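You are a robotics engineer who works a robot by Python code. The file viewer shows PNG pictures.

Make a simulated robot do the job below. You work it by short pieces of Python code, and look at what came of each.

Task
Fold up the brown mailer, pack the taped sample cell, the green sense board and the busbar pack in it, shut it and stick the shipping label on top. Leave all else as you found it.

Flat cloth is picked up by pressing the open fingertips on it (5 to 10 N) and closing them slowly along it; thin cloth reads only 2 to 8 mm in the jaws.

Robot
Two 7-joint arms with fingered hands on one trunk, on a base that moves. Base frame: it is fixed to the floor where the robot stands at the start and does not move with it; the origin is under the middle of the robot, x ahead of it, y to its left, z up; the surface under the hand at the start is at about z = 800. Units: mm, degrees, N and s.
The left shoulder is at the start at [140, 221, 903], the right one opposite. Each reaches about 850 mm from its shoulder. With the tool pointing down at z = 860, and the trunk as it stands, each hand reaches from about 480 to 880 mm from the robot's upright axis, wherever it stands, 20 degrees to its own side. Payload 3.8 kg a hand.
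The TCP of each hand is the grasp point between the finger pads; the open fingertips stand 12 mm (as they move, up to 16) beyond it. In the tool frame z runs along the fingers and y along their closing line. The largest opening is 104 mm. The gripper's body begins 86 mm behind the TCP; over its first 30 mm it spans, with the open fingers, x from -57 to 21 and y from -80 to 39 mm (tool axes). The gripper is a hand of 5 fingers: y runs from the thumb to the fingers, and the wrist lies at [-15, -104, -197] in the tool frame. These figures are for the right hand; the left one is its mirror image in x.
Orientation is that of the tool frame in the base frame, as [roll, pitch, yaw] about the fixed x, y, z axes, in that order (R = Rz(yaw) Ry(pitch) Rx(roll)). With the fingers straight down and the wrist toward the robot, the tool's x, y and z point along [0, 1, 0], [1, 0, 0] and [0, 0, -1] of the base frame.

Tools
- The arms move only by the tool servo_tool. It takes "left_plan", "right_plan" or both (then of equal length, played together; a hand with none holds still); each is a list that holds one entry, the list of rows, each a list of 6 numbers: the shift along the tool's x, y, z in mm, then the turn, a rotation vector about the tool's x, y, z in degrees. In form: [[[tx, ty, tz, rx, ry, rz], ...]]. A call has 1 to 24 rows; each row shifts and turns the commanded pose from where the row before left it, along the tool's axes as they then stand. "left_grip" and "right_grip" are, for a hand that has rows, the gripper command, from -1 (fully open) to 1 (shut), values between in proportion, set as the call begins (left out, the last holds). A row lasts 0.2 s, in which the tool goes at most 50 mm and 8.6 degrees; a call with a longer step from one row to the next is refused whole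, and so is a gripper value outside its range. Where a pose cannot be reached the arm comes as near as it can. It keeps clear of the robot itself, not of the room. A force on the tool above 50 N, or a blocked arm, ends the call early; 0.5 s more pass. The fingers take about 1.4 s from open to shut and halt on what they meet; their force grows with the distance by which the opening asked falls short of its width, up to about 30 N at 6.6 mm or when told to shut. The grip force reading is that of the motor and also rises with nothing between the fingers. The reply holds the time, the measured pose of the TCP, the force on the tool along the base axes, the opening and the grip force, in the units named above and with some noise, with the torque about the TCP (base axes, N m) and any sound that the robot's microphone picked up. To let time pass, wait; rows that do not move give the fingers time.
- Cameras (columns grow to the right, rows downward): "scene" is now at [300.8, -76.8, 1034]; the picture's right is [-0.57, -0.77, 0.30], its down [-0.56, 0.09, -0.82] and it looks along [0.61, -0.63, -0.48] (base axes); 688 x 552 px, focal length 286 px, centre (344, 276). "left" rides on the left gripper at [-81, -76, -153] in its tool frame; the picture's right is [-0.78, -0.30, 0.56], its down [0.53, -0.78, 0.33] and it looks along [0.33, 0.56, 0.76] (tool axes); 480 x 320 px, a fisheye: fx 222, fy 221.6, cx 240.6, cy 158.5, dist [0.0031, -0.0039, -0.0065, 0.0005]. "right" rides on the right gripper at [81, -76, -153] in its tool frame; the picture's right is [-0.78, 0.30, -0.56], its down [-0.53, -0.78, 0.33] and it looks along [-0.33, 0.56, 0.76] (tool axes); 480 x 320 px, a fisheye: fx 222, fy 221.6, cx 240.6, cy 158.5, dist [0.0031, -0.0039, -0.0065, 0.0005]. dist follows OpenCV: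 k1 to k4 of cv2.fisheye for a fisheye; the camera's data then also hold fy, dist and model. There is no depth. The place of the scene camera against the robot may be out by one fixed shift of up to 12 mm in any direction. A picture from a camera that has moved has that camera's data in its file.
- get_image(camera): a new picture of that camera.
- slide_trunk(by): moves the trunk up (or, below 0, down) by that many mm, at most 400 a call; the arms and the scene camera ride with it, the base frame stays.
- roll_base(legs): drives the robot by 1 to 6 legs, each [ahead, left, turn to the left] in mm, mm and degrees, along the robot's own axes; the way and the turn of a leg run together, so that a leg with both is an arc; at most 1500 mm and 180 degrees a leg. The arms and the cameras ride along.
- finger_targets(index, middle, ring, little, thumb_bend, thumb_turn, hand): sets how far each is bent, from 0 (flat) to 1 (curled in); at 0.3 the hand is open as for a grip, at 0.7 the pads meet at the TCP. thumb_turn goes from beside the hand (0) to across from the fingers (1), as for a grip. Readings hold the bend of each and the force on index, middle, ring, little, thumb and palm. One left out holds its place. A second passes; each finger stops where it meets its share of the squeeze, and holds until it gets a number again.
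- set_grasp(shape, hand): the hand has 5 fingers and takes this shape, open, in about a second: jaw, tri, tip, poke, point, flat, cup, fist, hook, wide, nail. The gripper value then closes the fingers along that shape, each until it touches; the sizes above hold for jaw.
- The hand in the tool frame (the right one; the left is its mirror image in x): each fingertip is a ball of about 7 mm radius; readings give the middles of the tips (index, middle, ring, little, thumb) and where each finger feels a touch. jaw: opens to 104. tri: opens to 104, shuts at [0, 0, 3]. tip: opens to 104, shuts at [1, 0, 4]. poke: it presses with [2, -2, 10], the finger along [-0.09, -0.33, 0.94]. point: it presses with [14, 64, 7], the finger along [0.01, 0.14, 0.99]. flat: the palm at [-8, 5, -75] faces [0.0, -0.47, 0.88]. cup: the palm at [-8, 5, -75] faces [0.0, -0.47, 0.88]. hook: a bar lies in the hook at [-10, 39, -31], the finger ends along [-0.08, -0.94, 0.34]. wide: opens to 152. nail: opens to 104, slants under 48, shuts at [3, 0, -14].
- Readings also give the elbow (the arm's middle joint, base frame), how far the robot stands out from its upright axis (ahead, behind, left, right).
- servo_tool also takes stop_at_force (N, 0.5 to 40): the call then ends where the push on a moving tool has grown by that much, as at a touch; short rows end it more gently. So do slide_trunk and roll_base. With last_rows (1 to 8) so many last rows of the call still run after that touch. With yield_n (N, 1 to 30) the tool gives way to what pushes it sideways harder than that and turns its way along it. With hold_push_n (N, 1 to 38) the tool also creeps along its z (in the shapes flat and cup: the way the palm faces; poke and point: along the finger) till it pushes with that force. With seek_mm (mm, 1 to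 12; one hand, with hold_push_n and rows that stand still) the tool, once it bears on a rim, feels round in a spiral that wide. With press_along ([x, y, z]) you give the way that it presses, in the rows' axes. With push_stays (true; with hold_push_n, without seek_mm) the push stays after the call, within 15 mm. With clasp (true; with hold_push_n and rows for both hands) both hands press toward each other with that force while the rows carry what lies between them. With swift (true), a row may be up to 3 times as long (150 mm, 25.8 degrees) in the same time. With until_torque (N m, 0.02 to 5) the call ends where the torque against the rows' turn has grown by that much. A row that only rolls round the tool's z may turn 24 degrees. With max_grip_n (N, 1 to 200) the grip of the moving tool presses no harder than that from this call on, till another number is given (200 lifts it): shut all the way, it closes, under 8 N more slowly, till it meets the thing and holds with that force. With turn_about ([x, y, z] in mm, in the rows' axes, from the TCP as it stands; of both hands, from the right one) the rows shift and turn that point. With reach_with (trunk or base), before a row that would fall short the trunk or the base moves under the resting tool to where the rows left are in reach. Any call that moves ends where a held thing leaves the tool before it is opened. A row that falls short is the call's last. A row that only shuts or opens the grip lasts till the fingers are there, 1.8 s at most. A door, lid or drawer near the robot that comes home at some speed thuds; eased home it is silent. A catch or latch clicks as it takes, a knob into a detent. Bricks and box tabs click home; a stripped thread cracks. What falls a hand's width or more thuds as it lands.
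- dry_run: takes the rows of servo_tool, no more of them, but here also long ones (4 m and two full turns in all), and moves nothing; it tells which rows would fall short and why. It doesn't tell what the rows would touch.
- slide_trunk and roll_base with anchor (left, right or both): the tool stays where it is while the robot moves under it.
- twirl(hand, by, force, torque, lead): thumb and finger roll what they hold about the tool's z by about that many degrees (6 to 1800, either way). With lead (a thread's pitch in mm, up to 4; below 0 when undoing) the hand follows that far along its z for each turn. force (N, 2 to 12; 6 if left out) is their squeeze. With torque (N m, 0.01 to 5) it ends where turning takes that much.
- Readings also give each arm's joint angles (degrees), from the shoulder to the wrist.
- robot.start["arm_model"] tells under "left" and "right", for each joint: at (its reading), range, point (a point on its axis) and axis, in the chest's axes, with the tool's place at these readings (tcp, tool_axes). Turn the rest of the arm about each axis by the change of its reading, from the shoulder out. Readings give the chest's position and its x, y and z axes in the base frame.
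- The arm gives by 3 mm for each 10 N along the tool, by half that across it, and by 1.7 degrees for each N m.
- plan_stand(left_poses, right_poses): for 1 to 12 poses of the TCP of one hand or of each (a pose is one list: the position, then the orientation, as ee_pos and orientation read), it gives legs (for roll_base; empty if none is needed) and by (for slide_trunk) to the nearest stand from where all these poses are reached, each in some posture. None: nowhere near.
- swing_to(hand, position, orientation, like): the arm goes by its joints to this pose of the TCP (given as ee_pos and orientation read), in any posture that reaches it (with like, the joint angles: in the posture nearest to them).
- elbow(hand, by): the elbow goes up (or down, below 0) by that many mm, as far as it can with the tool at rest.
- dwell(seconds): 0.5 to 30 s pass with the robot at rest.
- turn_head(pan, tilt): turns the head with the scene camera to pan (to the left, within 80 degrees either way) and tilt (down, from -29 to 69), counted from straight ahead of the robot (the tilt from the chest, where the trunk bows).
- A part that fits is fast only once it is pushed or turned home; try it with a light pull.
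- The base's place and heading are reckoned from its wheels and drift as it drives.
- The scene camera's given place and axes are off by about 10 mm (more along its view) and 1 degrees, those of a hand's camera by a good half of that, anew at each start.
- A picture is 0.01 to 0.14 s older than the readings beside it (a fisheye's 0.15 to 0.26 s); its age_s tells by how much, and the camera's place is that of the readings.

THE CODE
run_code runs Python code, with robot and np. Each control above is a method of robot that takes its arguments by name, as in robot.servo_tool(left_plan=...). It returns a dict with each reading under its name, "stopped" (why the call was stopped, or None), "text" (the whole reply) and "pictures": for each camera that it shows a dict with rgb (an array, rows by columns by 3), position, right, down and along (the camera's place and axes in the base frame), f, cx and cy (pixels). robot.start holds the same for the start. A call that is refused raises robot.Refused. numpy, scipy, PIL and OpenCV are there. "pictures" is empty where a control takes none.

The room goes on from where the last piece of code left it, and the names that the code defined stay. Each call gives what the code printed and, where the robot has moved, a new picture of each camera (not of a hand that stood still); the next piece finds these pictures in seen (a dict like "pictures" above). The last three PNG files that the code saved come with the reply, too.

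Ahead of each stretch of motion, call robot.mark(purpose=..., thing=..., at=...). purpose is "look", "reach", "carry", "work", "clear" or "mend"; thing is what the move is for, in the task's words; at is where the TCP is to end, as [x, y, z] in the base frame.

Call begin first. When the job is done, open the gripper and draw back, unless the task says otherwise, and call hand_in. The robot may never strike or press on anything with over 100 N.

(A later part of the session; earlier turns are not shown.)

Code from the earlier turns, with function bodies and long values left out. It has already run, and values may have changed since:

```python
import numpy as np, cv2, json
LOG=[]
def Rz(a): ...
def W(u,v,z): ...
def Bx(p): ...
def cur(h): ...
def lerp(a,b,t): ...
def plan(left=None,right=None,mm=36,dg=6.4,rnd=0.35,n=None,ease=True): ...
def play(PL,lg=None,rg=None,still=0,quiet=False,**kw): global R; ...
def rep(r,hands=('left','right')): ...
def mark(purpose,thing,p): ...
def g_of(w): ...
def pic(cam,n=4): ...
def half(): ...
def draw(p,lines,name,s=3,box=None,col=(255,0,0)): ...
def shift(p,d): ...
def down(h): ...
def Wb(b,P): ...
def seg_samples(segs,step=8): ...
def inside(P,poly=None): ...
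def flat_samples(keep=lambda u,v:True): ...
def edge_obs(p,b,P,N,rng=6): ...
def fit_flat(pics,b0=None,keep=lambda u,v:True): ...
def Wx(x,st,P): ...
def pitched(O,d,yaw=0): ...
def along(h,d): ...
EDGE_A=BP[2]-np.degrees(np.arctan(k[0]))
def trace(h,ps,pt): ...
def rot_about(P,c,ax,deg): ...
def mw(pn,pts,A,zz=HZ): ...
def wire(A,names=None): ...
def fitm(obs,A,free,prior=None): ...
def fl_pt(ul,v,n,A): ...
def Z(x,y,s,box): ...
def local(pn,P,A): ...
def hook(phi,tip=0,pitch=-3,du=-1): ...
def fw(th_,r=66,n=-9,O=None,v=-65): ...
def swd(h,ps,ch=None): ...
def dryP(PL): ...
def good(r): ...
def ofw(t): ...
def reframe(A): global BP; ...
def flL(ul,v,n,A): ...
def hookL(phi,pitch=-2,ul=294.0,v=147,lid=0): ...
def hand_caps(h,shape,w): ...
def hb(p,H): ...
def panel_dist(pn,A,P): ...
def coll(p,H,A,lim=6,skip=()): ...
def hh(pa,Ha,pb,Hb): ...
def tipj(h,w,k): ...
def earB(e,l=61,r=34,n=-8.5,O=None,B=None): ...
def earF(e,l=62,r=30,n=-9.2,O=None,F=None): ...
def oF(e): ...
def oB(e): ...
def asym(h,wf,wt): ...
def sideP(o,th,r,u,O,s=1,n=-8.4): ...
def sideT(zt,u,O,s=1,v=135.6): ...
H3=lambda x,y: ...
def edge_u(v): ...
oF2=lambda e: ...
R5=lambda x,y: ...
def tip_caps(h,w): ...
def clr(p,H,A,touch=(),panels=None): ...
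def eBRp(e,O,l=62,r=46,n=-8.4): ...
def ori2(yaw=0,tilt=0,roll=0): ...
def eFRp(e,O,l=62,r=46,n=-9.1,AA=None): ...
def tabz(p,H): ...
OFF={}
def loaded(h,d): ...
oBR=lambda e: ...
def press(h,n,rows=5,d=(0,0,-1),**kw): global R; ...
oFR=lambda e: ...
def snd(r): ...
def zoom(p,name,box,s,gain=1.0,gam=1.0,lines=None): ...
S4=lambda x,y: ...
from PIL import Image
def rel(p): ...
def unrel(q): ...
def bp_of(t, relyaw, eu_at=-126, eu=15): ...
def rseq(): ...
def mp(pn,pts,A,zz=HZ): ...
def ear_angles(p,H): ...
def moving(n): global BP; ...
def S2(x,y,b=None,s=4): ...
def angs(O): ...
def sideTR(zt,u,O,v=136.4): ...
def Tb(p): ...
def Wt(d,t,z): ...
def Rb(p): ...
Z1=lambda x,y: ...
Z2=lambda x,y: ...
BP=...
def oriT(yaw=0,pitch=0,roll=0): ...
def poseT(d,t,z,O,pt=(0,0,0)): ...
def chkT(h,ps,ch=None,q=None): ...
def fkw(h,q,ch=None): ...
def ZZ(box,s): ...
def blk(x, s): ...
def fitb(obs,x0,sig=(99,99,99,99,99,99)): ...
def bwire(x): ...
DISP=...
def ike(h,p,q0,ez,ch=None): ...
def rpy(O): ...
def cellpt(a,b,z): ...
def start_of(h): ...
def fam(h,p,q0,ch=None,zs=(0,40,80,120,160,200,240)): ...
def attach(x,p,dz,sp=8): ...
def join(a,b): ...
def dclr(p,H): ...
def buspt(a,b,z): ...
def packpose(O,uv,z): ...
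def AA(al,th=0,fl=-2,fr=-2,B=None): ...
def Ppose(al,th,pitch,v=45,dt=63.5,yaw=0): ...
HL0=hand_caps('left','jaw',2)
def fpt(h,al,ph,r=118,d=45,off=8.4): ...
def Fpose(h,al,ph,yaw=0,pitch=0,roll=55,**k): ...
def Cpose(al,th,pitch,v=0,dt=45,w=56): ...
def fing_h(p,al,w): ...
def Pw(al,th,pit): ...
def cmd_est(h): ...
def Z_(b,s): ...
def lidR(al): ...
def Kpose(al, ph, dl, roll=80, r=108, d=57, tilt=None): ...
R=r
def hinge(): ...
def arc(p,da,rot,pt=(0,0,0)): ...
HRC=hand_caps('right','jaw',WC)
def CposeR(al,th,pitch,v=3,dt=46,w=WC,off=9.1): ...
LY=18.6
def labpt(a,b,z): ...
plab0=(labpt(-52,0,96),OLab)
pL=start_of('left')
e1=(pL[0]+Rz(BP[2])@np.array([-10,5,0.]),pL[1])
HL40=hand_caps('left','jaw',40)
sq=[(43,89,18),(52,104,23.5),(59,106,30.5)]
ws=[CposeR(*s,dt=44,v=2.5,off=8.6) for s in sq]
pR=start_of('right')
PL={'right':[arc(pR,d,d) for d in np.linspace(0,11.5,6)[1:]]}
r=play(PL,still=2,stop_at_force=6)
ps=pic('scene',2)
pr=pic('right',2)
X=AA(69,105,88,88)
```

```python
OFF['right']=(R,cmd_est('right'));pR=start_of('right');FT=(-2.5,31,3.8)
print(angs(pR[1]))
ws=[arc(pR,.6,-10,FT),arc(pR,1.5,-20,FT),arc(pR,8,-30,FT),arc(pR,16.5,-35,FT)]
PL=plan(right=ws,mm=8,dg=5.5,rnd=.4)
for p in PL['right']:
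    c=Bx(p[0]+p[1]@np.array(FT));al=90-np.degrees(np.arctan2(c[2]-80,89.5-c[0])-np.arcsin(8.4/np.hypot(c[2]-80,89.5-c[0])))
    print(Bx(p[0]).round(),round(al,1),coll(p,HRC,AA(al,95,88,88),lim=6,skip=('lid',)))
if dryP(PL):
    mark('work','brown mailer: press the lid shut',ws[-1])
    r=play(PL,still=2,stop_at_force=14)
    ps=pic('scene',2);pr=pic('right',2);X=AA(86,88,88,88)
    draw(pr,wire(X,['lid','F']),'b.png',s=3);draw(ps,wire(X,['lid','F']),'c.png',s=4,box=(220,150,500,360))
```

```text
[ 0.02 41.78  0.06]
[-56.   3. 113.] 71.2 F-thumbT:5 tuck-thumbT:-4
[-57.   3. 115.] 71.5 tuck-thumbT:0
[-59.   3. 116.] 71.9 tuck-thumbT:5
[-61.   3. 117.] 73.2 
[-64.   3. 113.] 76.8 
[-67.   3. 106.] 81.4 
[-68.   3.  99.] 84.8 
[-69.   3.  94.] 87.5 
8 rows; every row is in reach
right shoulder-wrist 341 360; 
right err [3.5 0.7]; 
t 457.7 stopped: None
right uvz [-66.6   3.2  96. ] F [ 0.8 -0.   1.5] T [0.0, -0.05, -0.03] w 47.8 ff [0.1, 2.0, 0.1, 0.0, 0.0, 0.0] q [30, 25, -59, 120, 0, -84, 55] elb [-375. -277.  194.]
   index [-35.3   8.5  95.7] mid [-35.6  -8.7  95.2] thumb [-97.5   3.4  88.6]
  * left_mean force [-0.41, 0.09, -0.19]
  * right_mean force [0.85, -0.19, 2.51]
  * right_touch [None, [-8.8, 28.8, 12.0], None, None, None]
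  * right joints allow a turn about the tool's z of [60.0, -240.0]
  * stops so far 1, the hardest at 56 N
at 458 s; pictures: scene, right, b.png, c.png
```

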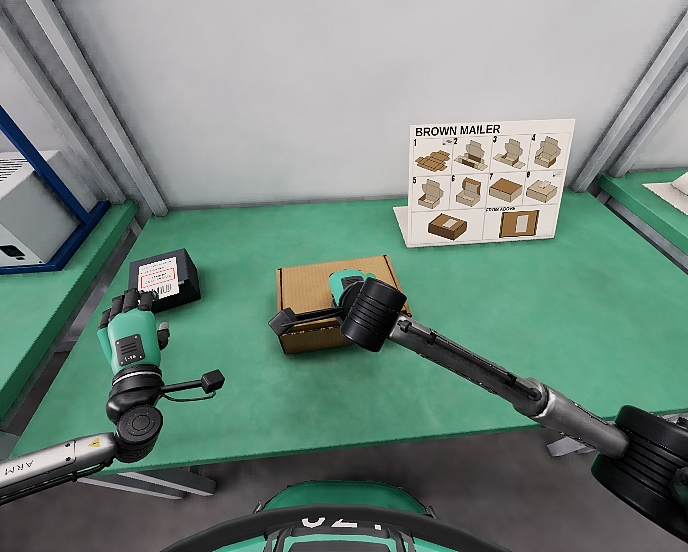

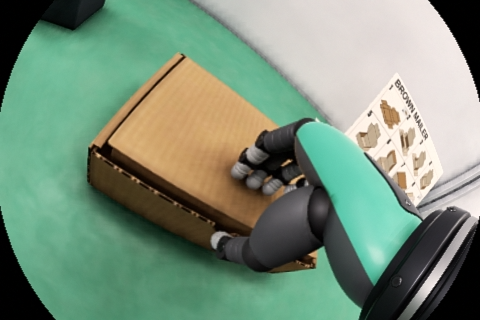

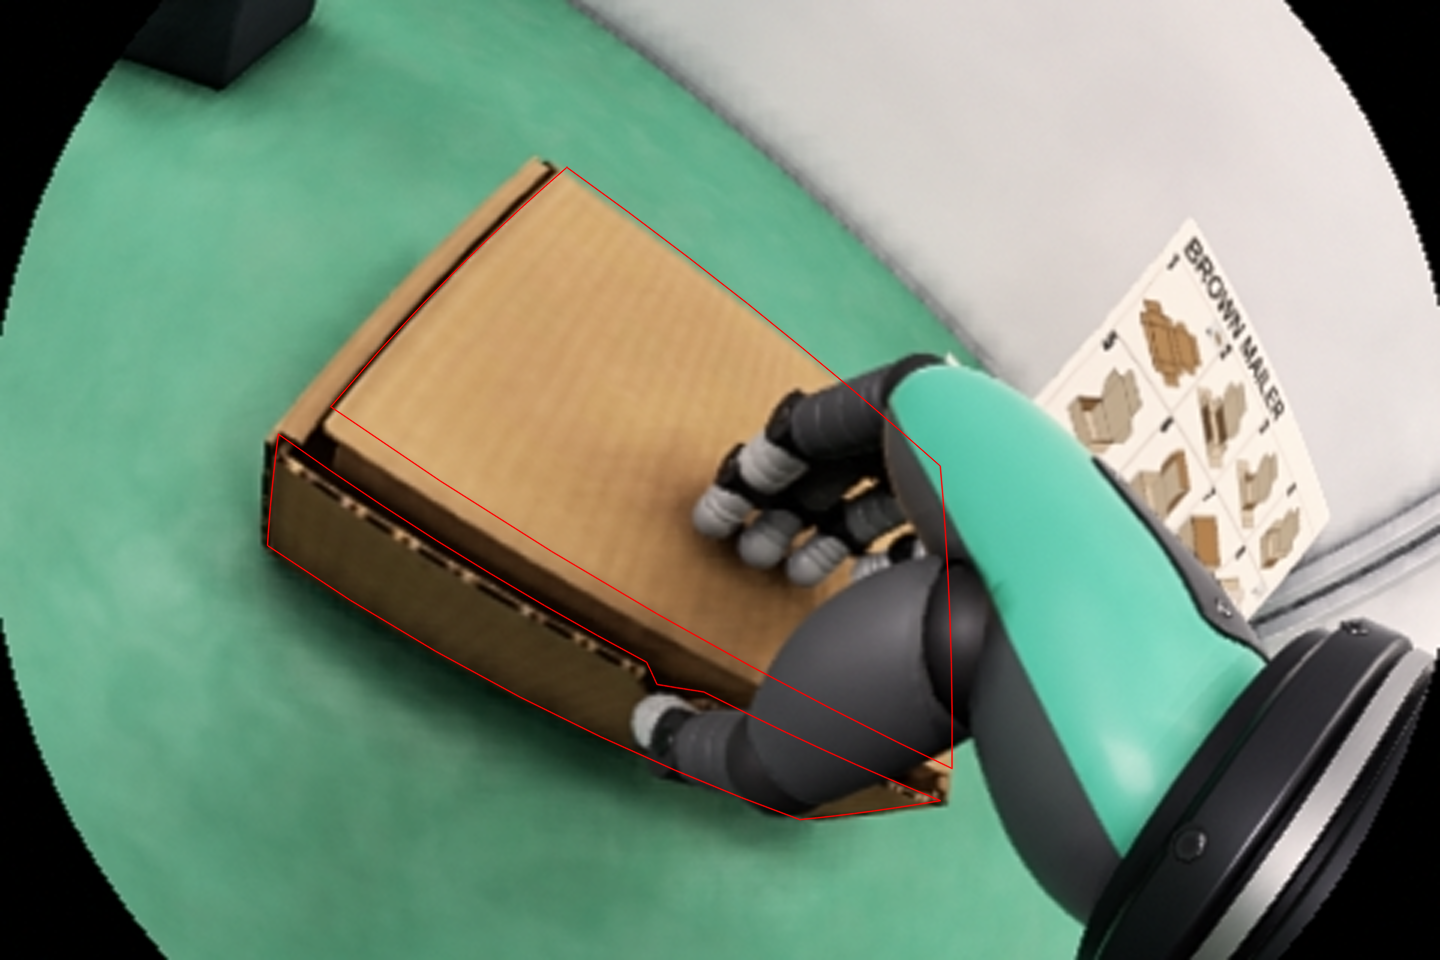

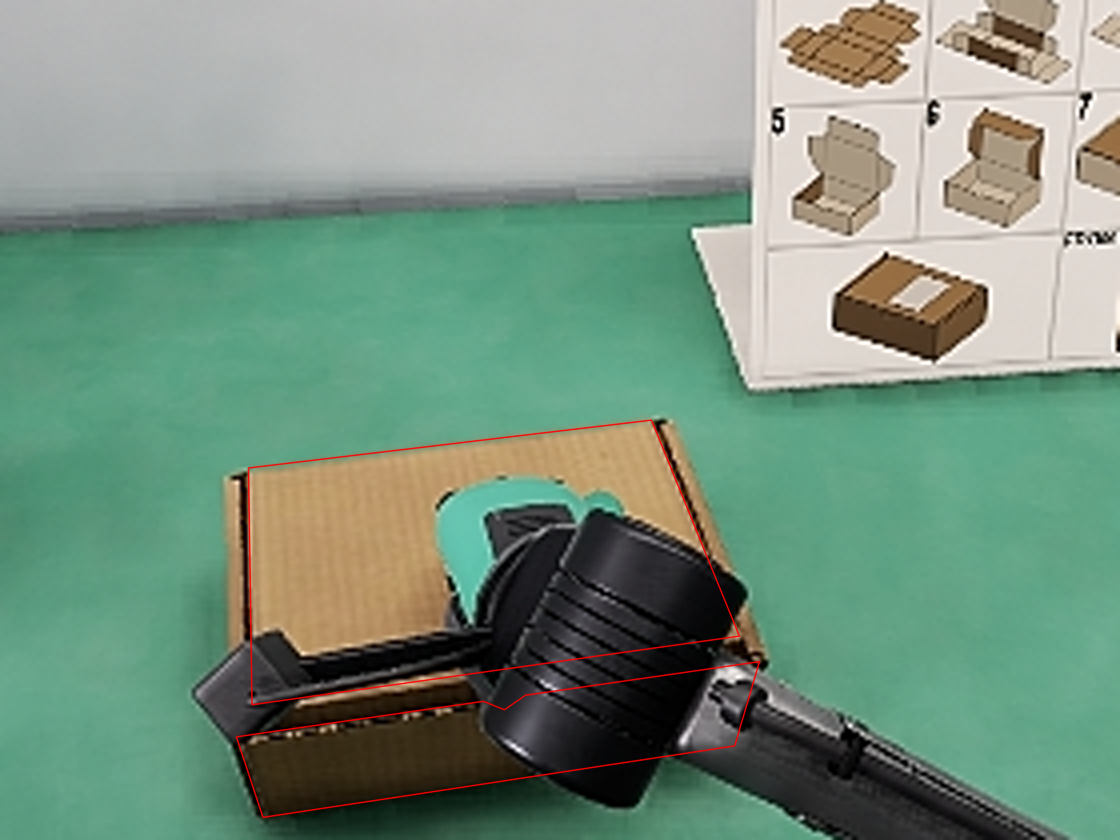

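```python
OFF['right']=(R,cmd_est('right'));pR=start_of('right')
pe=(pR[0]+Rz(BP[2])@np.array([-1.5,0,-17.]),pR[1])
mark('work','brown mailer: press the lid shut',pe)
r=play(plan(right=[pe],mm=3,ease=False),stop_at_force=6);snd(r)
ps=pic('scene',2);pr=pic('right',2);X=AA(90,85,88,88)
draw(pr,wire(X,['lid','F']),'b.png',s=3)
```

```text
right err [7.8 0.2]; 
t 459.4 stopped: stopped in row 6 (right hand): the force on the tool changed by as much as was asked; the commanded pose now lies on the row's line, as far along as the tool got
right uvz [-68.2   3.5  86.4] F [-0.  -0.9  2.9] T [-0.04, -0.1, -0.02] w 47.5 ff [0.0, 2.8, 0.0, 0.1, 0.0, 0.0] q [29, 26, -60, 120, -1, -82, 56] elb [-376. -274.  192.]
   index [-37.    8.8  86.2] mid [-37.3  -8.4  85.7] thumb [-99.1   3.7  78.9]
  * right_touch [None, [-7.8, 29.2, 11.6], None, None, None]
  * right joints allow a turn about the tool's z of [70.0, -240.0]
  * stops so far 1, the hardest at 56 N
  * stopped in row 6 (right hand) the force on the tool changed by as much as was asked; the commanded pose now lies on the row's line, as far along as the tool got
SOUND: []
at 459 s; pictures: scene, right, b.png
```

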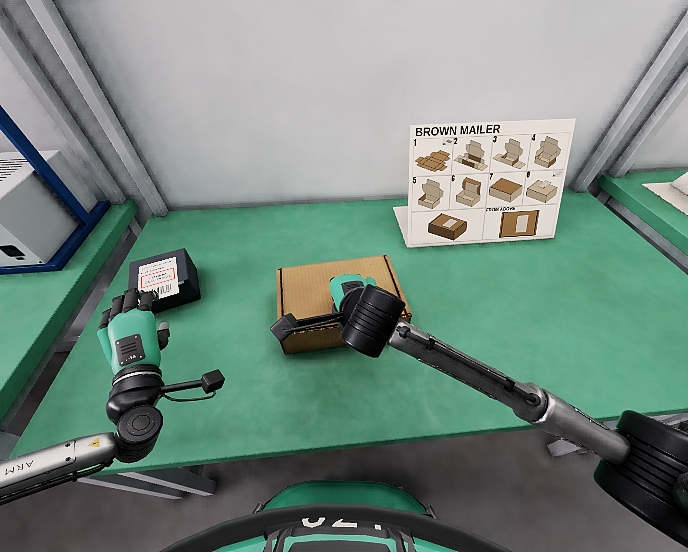

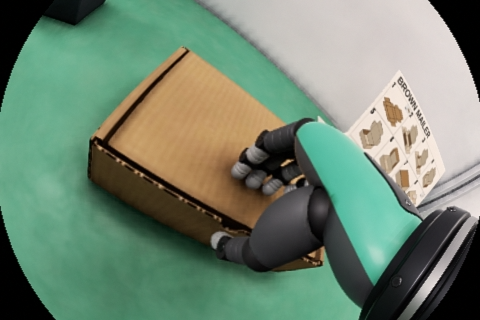

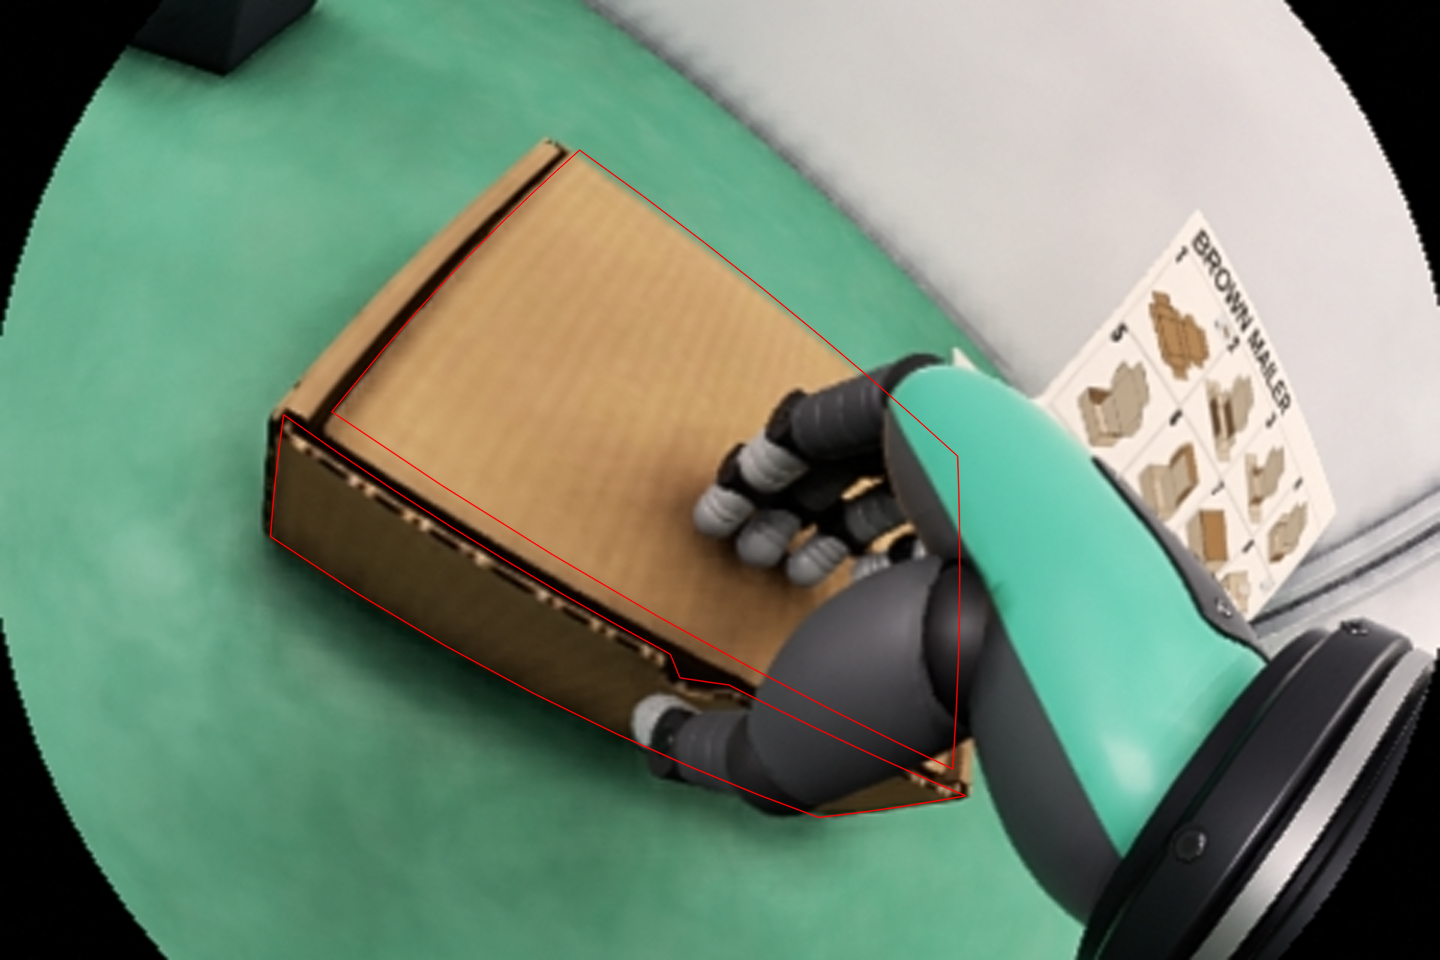

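```python
pl=pic('left',4);ps=pic('scene',4)
LC=[Wt(404.6,358.5,78),Wt(295,321.4,78),Wt(270,393.4,78),Wt(380,432,78)]
a=draw(pl,[LC+LC[:1]]+bwire(DISP),None,s=8,box=(200,135,360,265))
Image.fromarray(a).save('a.png')
zoom(pl,'b.png',(200,135,360,265),8,gain=1.3,gam=.6)
draw(ps,[LC+LC[:1]],'c.png',s=10,box=(100,235,220,335))
print(Tb(cur('left')[0]),Tb(np.array(pl['position'])))
```

```text
[235.16 336.68  93.6 ] [106.57 212.39 118.  ]
at 459 s; pictures: a.png, b.png, c.png
```

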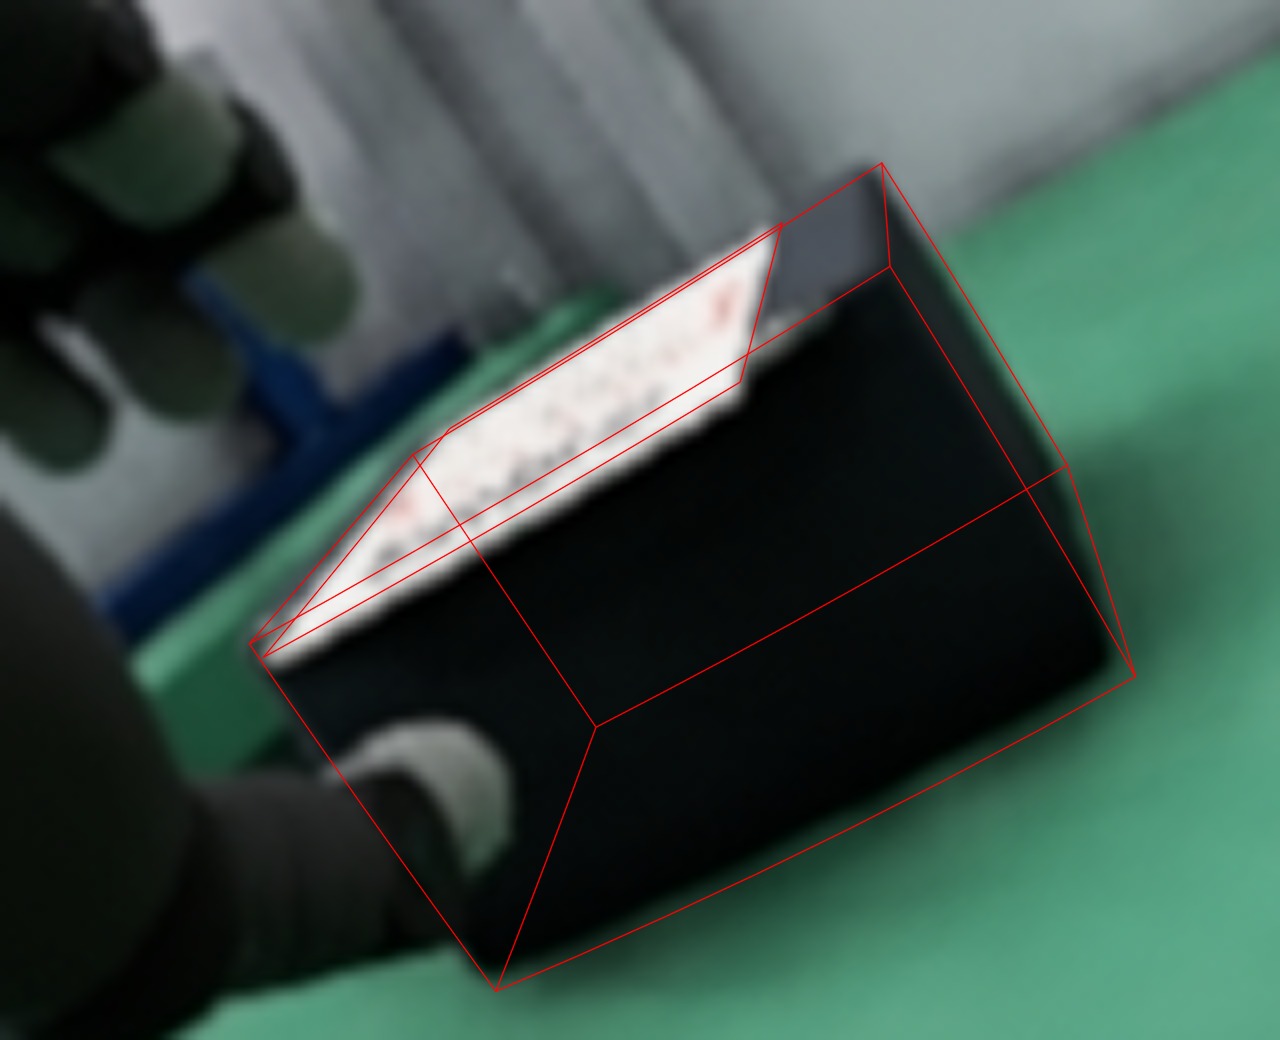

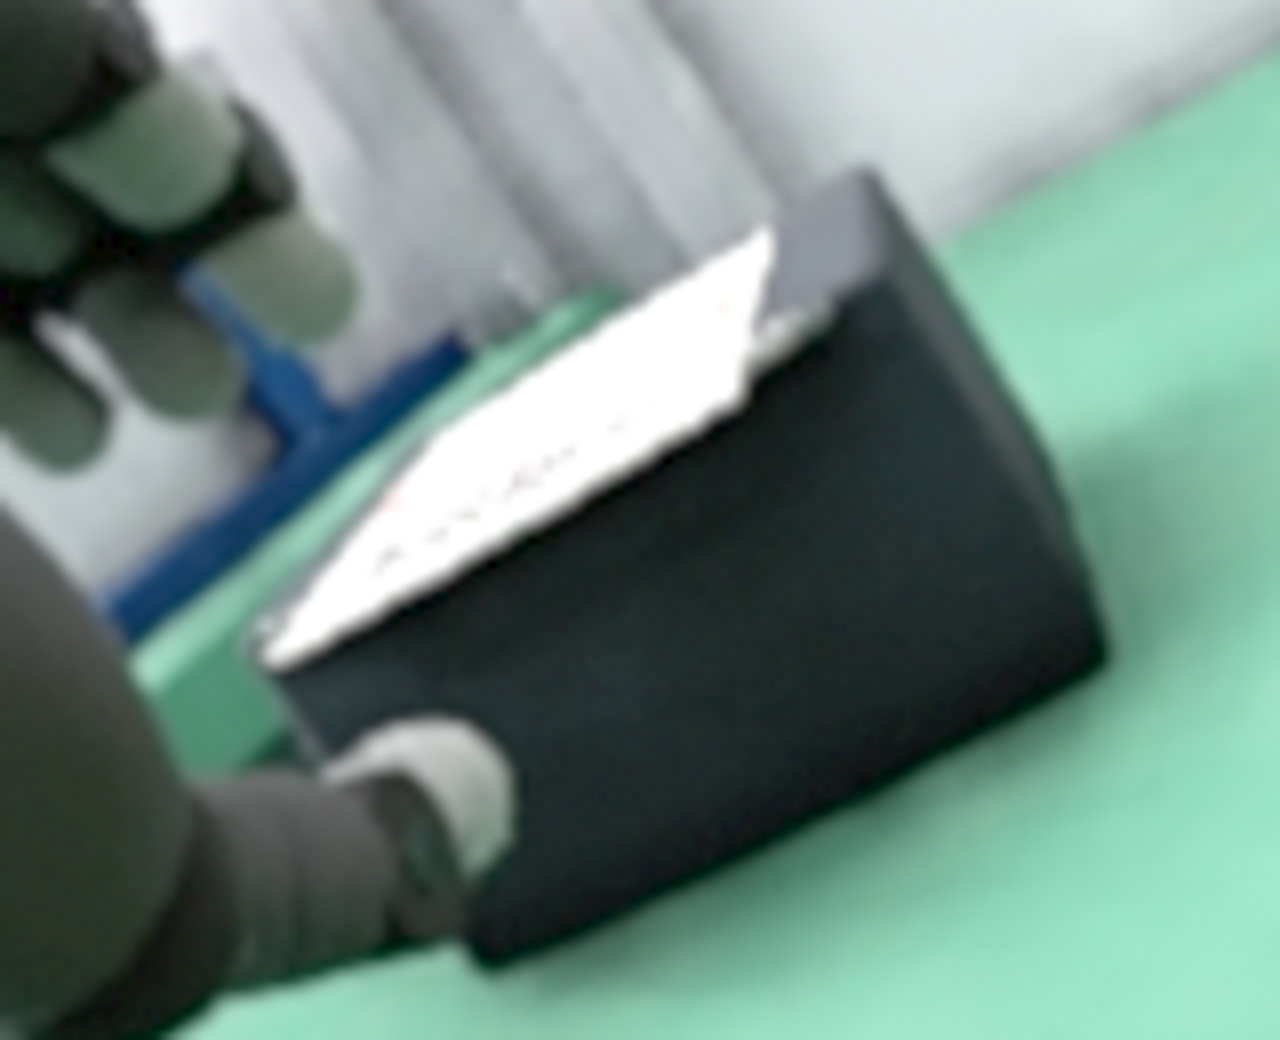

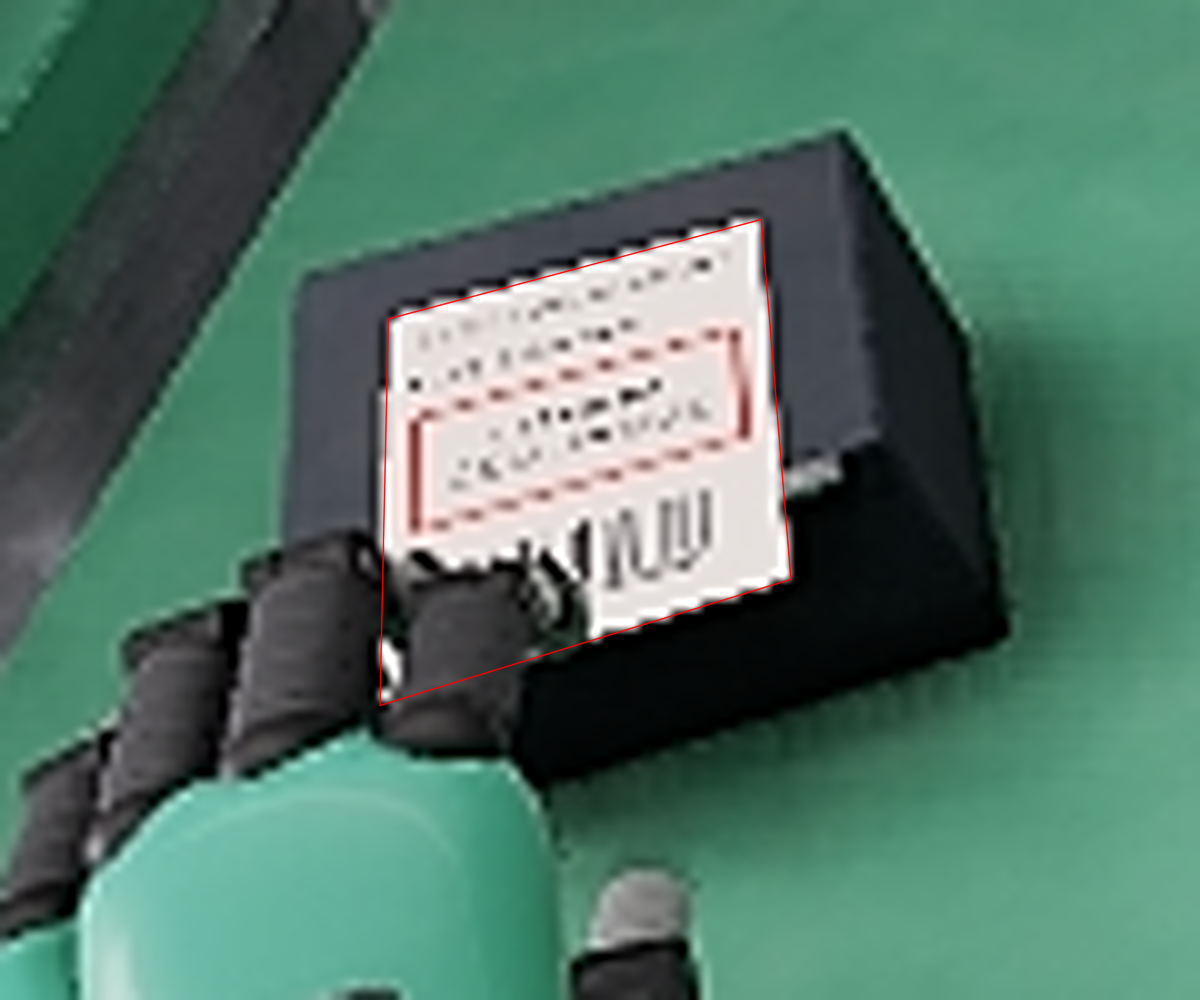

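```python
OLab=oriT(LY,62,0)
plab=(labpt(13,-3,77.2)-OLab@np.array([0,-1.8,3.3]),OLab)
PL=plan(left=[(plab[0]+Rz(EDGE_A+LY)@np.array([-24,0,3.]),oriT(LY,60,0)),plab],mm=14,dg=3)
print([dclr(p,HL40) for p in PL['left']],dclr(plab,HL0),coll(plab,HL40,AA(90),lim=60))
if dryP(PL):
    mark('reach','shipping label',plab)
    r=play(PL,still=2)
    print(Tb(cur('left')[0]).round(1),Tb(plab[0]).round(1))
    pl=pic('left',3);ps=pic('scene',2)
    LC=[Wt(404.6,358.5,77.5),Wt(295,321.4,77.2),Wt(270,393.4,77.2),Wt(380,432,77.5)]
    draw(pl,[LC+LC[:1]],'a.png',s=7,box=(170,120,370,280))
```

```text
[34, 25, 20, 16, 15] 0 flL-cam:55 table-wrist:44
5 rows; every row is in reach
left shoulder-wrist 376 429; 
left err [1.4 0.3]; 
t 461.1 stopped: None
left uvz [ 52.6 361.   80.5] F [ 0.6 -0.3  0.3] T [0.03, 0.0, -0.02] w 43.4 ff [0.0, 0.1, 0.1, 0.0, 0.1, 0.1] q [7, 62, -53, 104, -67, -77, 126] elb [-338.  521.  275.]
   index [ 71.5 359.4 104.6] mid [ 66.9 376.1 103.7] thumb [ 40.5 357.2  53. ]
  * left_mean force [0.41, -0.27, -0.39]
  * right_mean force [-0.65, -0.1, 2.26]
  * right_touch [None, [-9.0, 31.1, 12.1], None, None, None]
  * left joints allow a turn about the tool's z of [100.0, -180.0]
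  * stops so far 1, the hardest at 56 N
[293.9 356.7  80.5] [293.8 358.   80.3]
at 461 s; pictures: scene, left, a.png
```

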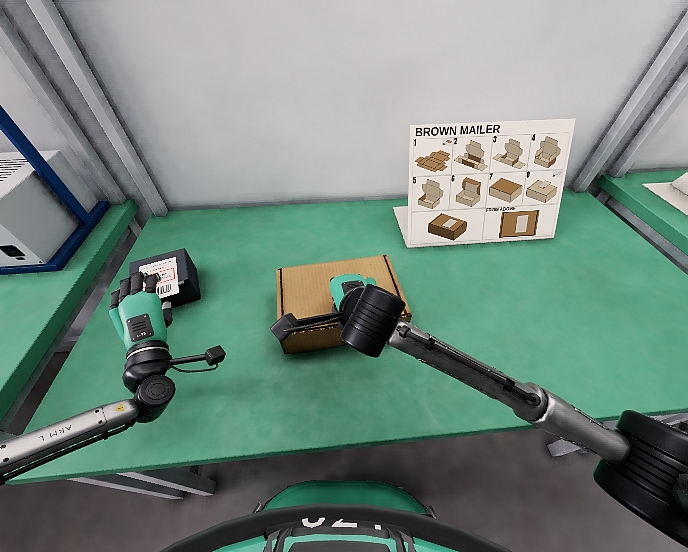

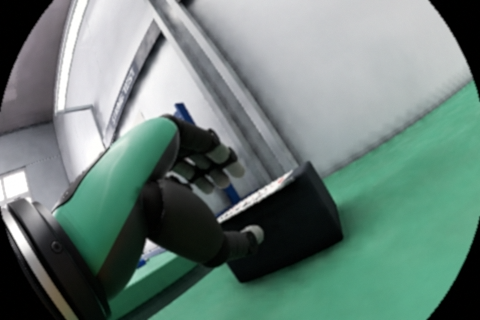

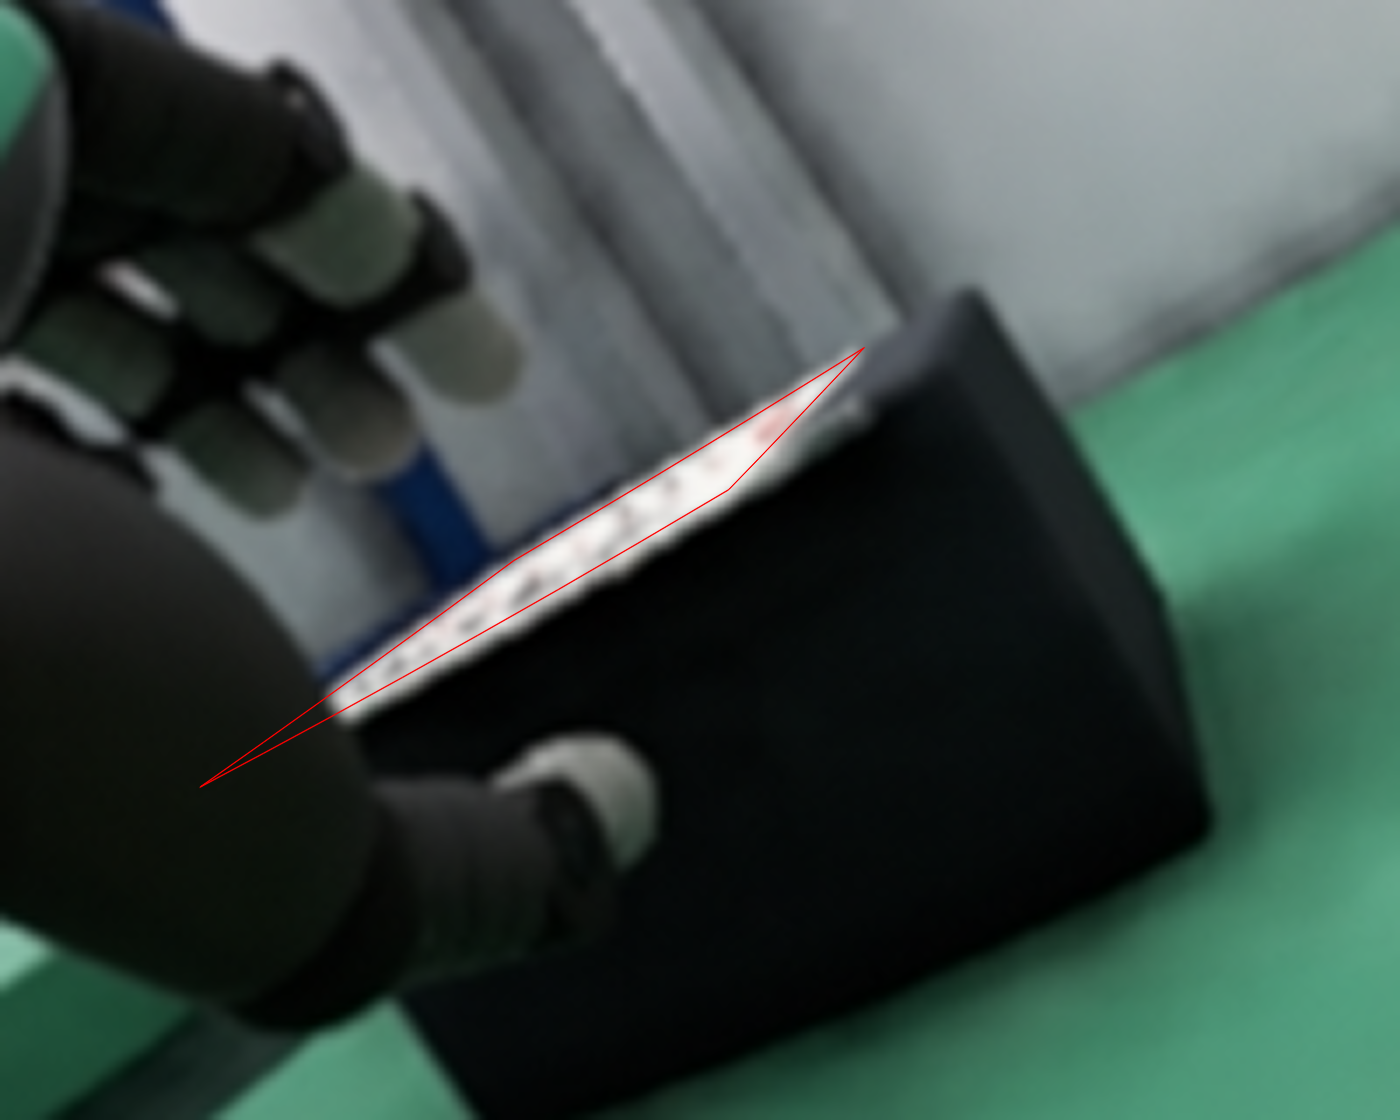

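```python
pL=cur('left');d=pL[1].T@np.array([0,0,-1.5])
r=robot.servo_tool(left_plan=[[[*d,0,0,0]]+[[0]*6]*8],left_grip=1,max_grip_n=12);R=r;LOG.append(r);rep(r,['left']);snd(r)
pl=pic('left',3);ps=pic('scene',2)
draw(pl,[LC+LC[:1]],'a.png',s=7,box=(170,120,370,280));draw(ps,[LC+LC[:1]],'c.png',s=8,box=(100,235,220,335))
```

```text
t 463.3 stopped: None
left uvz [ 53.4 362.9  80.1] F [ 0.9 -0.3  2.4] T [0.12, -0.04, 0.0] w 0.5 ff [5.6, 2.3, 4.0, 0.1, 7.4, 0.0] q [6, 62, -53, 104, -67, -77, 126] elb [-343.  522.  275.]
   index [ 59.4 359.1  81.2] mid [ 55.1 374.8  82. ] thumb [ 50.7 361.4  70.6]
  * left_mean force [-0.22, -0.13, 0.27]
  * left_touch [[-6.1, -1.0, 5.7], [10.2, -0.6, 6.0], [28.0, -1.6, 3.2], None, [-0.1, -4.5, -3.1]]
  * right_mean force [0.13, 0.09, 2.13]
  * right_touch [None, [-8.8, 28.6, 12.2], None, None, None]
  * left joints allow a turn about the tool's z of [100.0, -180.0]
  * stops so far 1, the hardest at 56 N
SOUND: []
at 463 s; pictures: scene, left, a.png, c.png
```

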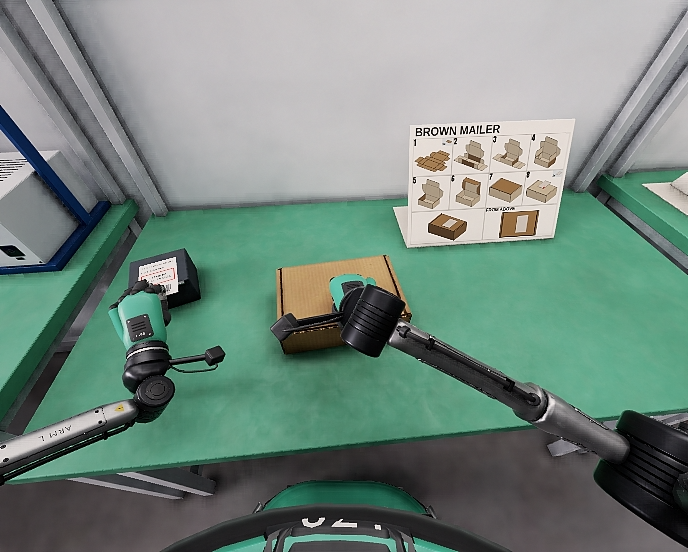

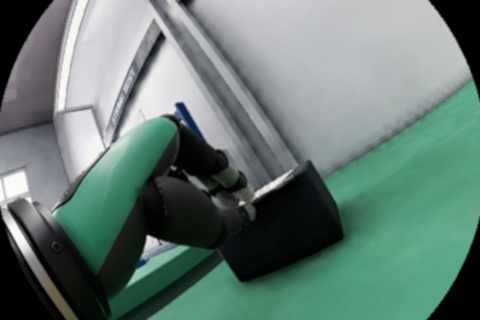

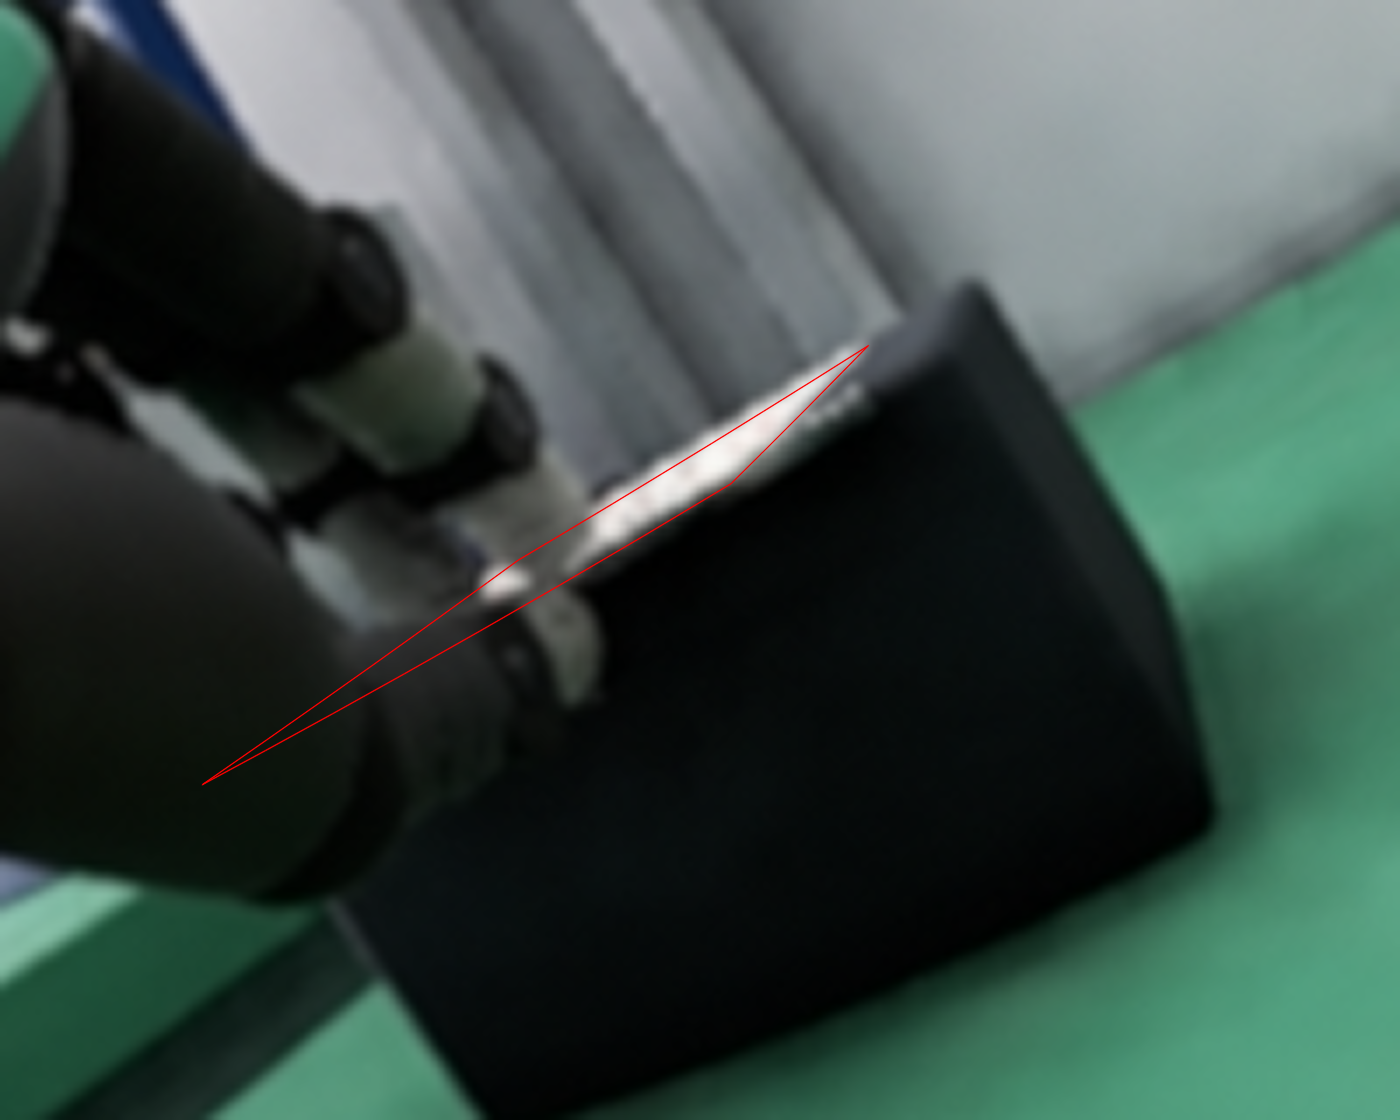

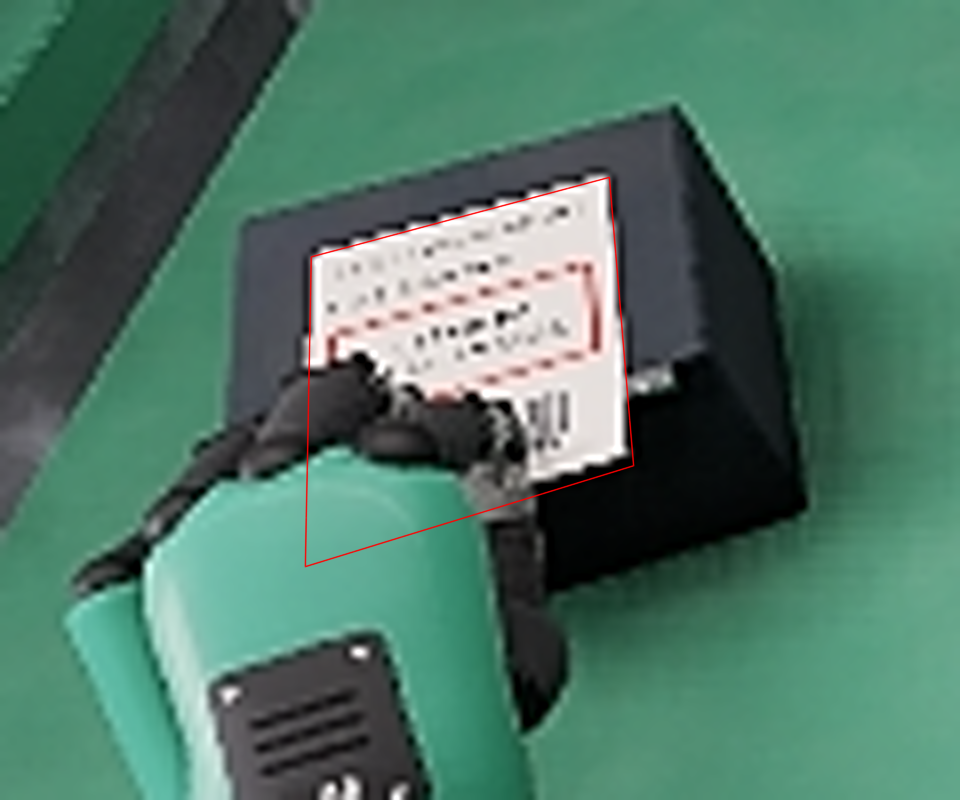

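```python
pL=cur('left');ax=Rz(EDGE_A+LY)[:,0]
def lp(a,z,pit=62): 
    O=oriT(LY,pit,0);c=pL[0]+pL[1]@np.array([0,-1.8,3.3])+ax*a+np.array([0,0,z]);return (c-O@np.array([0,-1.8,3.3]),O)
ws=[lp(2,9),lp(7,20),lp(14,34,61)]
print([dclr(p,HL0) for p in ws])
mark('carry','shipping label',(W(-45,0,110),None))
r=play(plan(left=ws,mm=5,ease=False),stop_at_force=4,still=2);snd(r)
pl=pic('left',3);ps=pic('scene',2)
draw(pl,[LC+LC[:1]],'a.png',s=7,box=(170,120,370,280));draw(ps,[LC+LC[:1]],'c.png',s=8,box=(100,235,220,335))
```

```text
[-5, 2, 14]
left err [1.5 0.1]; 
t 465.5 stopped: None
left uvz [ 66.4 365.  114. ] F [-0.3 -0.1 -0.2] T [0.0, 0.0, 0.01] w 0.1 ff [6.3, 2.2, 0.1, 0.0, 9.1, 0.1] q [7, 66, -50, 109, -62, -75, 123] elb [-336.  531.  294.]
   index [ 72.7 359.6 113.8] mid [ 68.2 376.8 115.9] thumb [ 64.5 363.7 107.6]
  * left_mean force [0.38, -0.04, 0.44]
  * left_touch [[-6.1, -2.2, 3.2], [12.0, -0.9, 3.1], None, None, [-1.4, -2.1, 3.1]]
  * right_mean force [-0.56, -0.88, 1.66]
  * right_touch [None, [-7.9, 29.8, 12.2], None, None, None]
  * left joints allow a turn about the tool's z of [90.0, -180.0]
  * stops so far 1, the hardest at 56 N
SOUND: []
at 466 s; pictures: scene, left, a.png, c.png
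```

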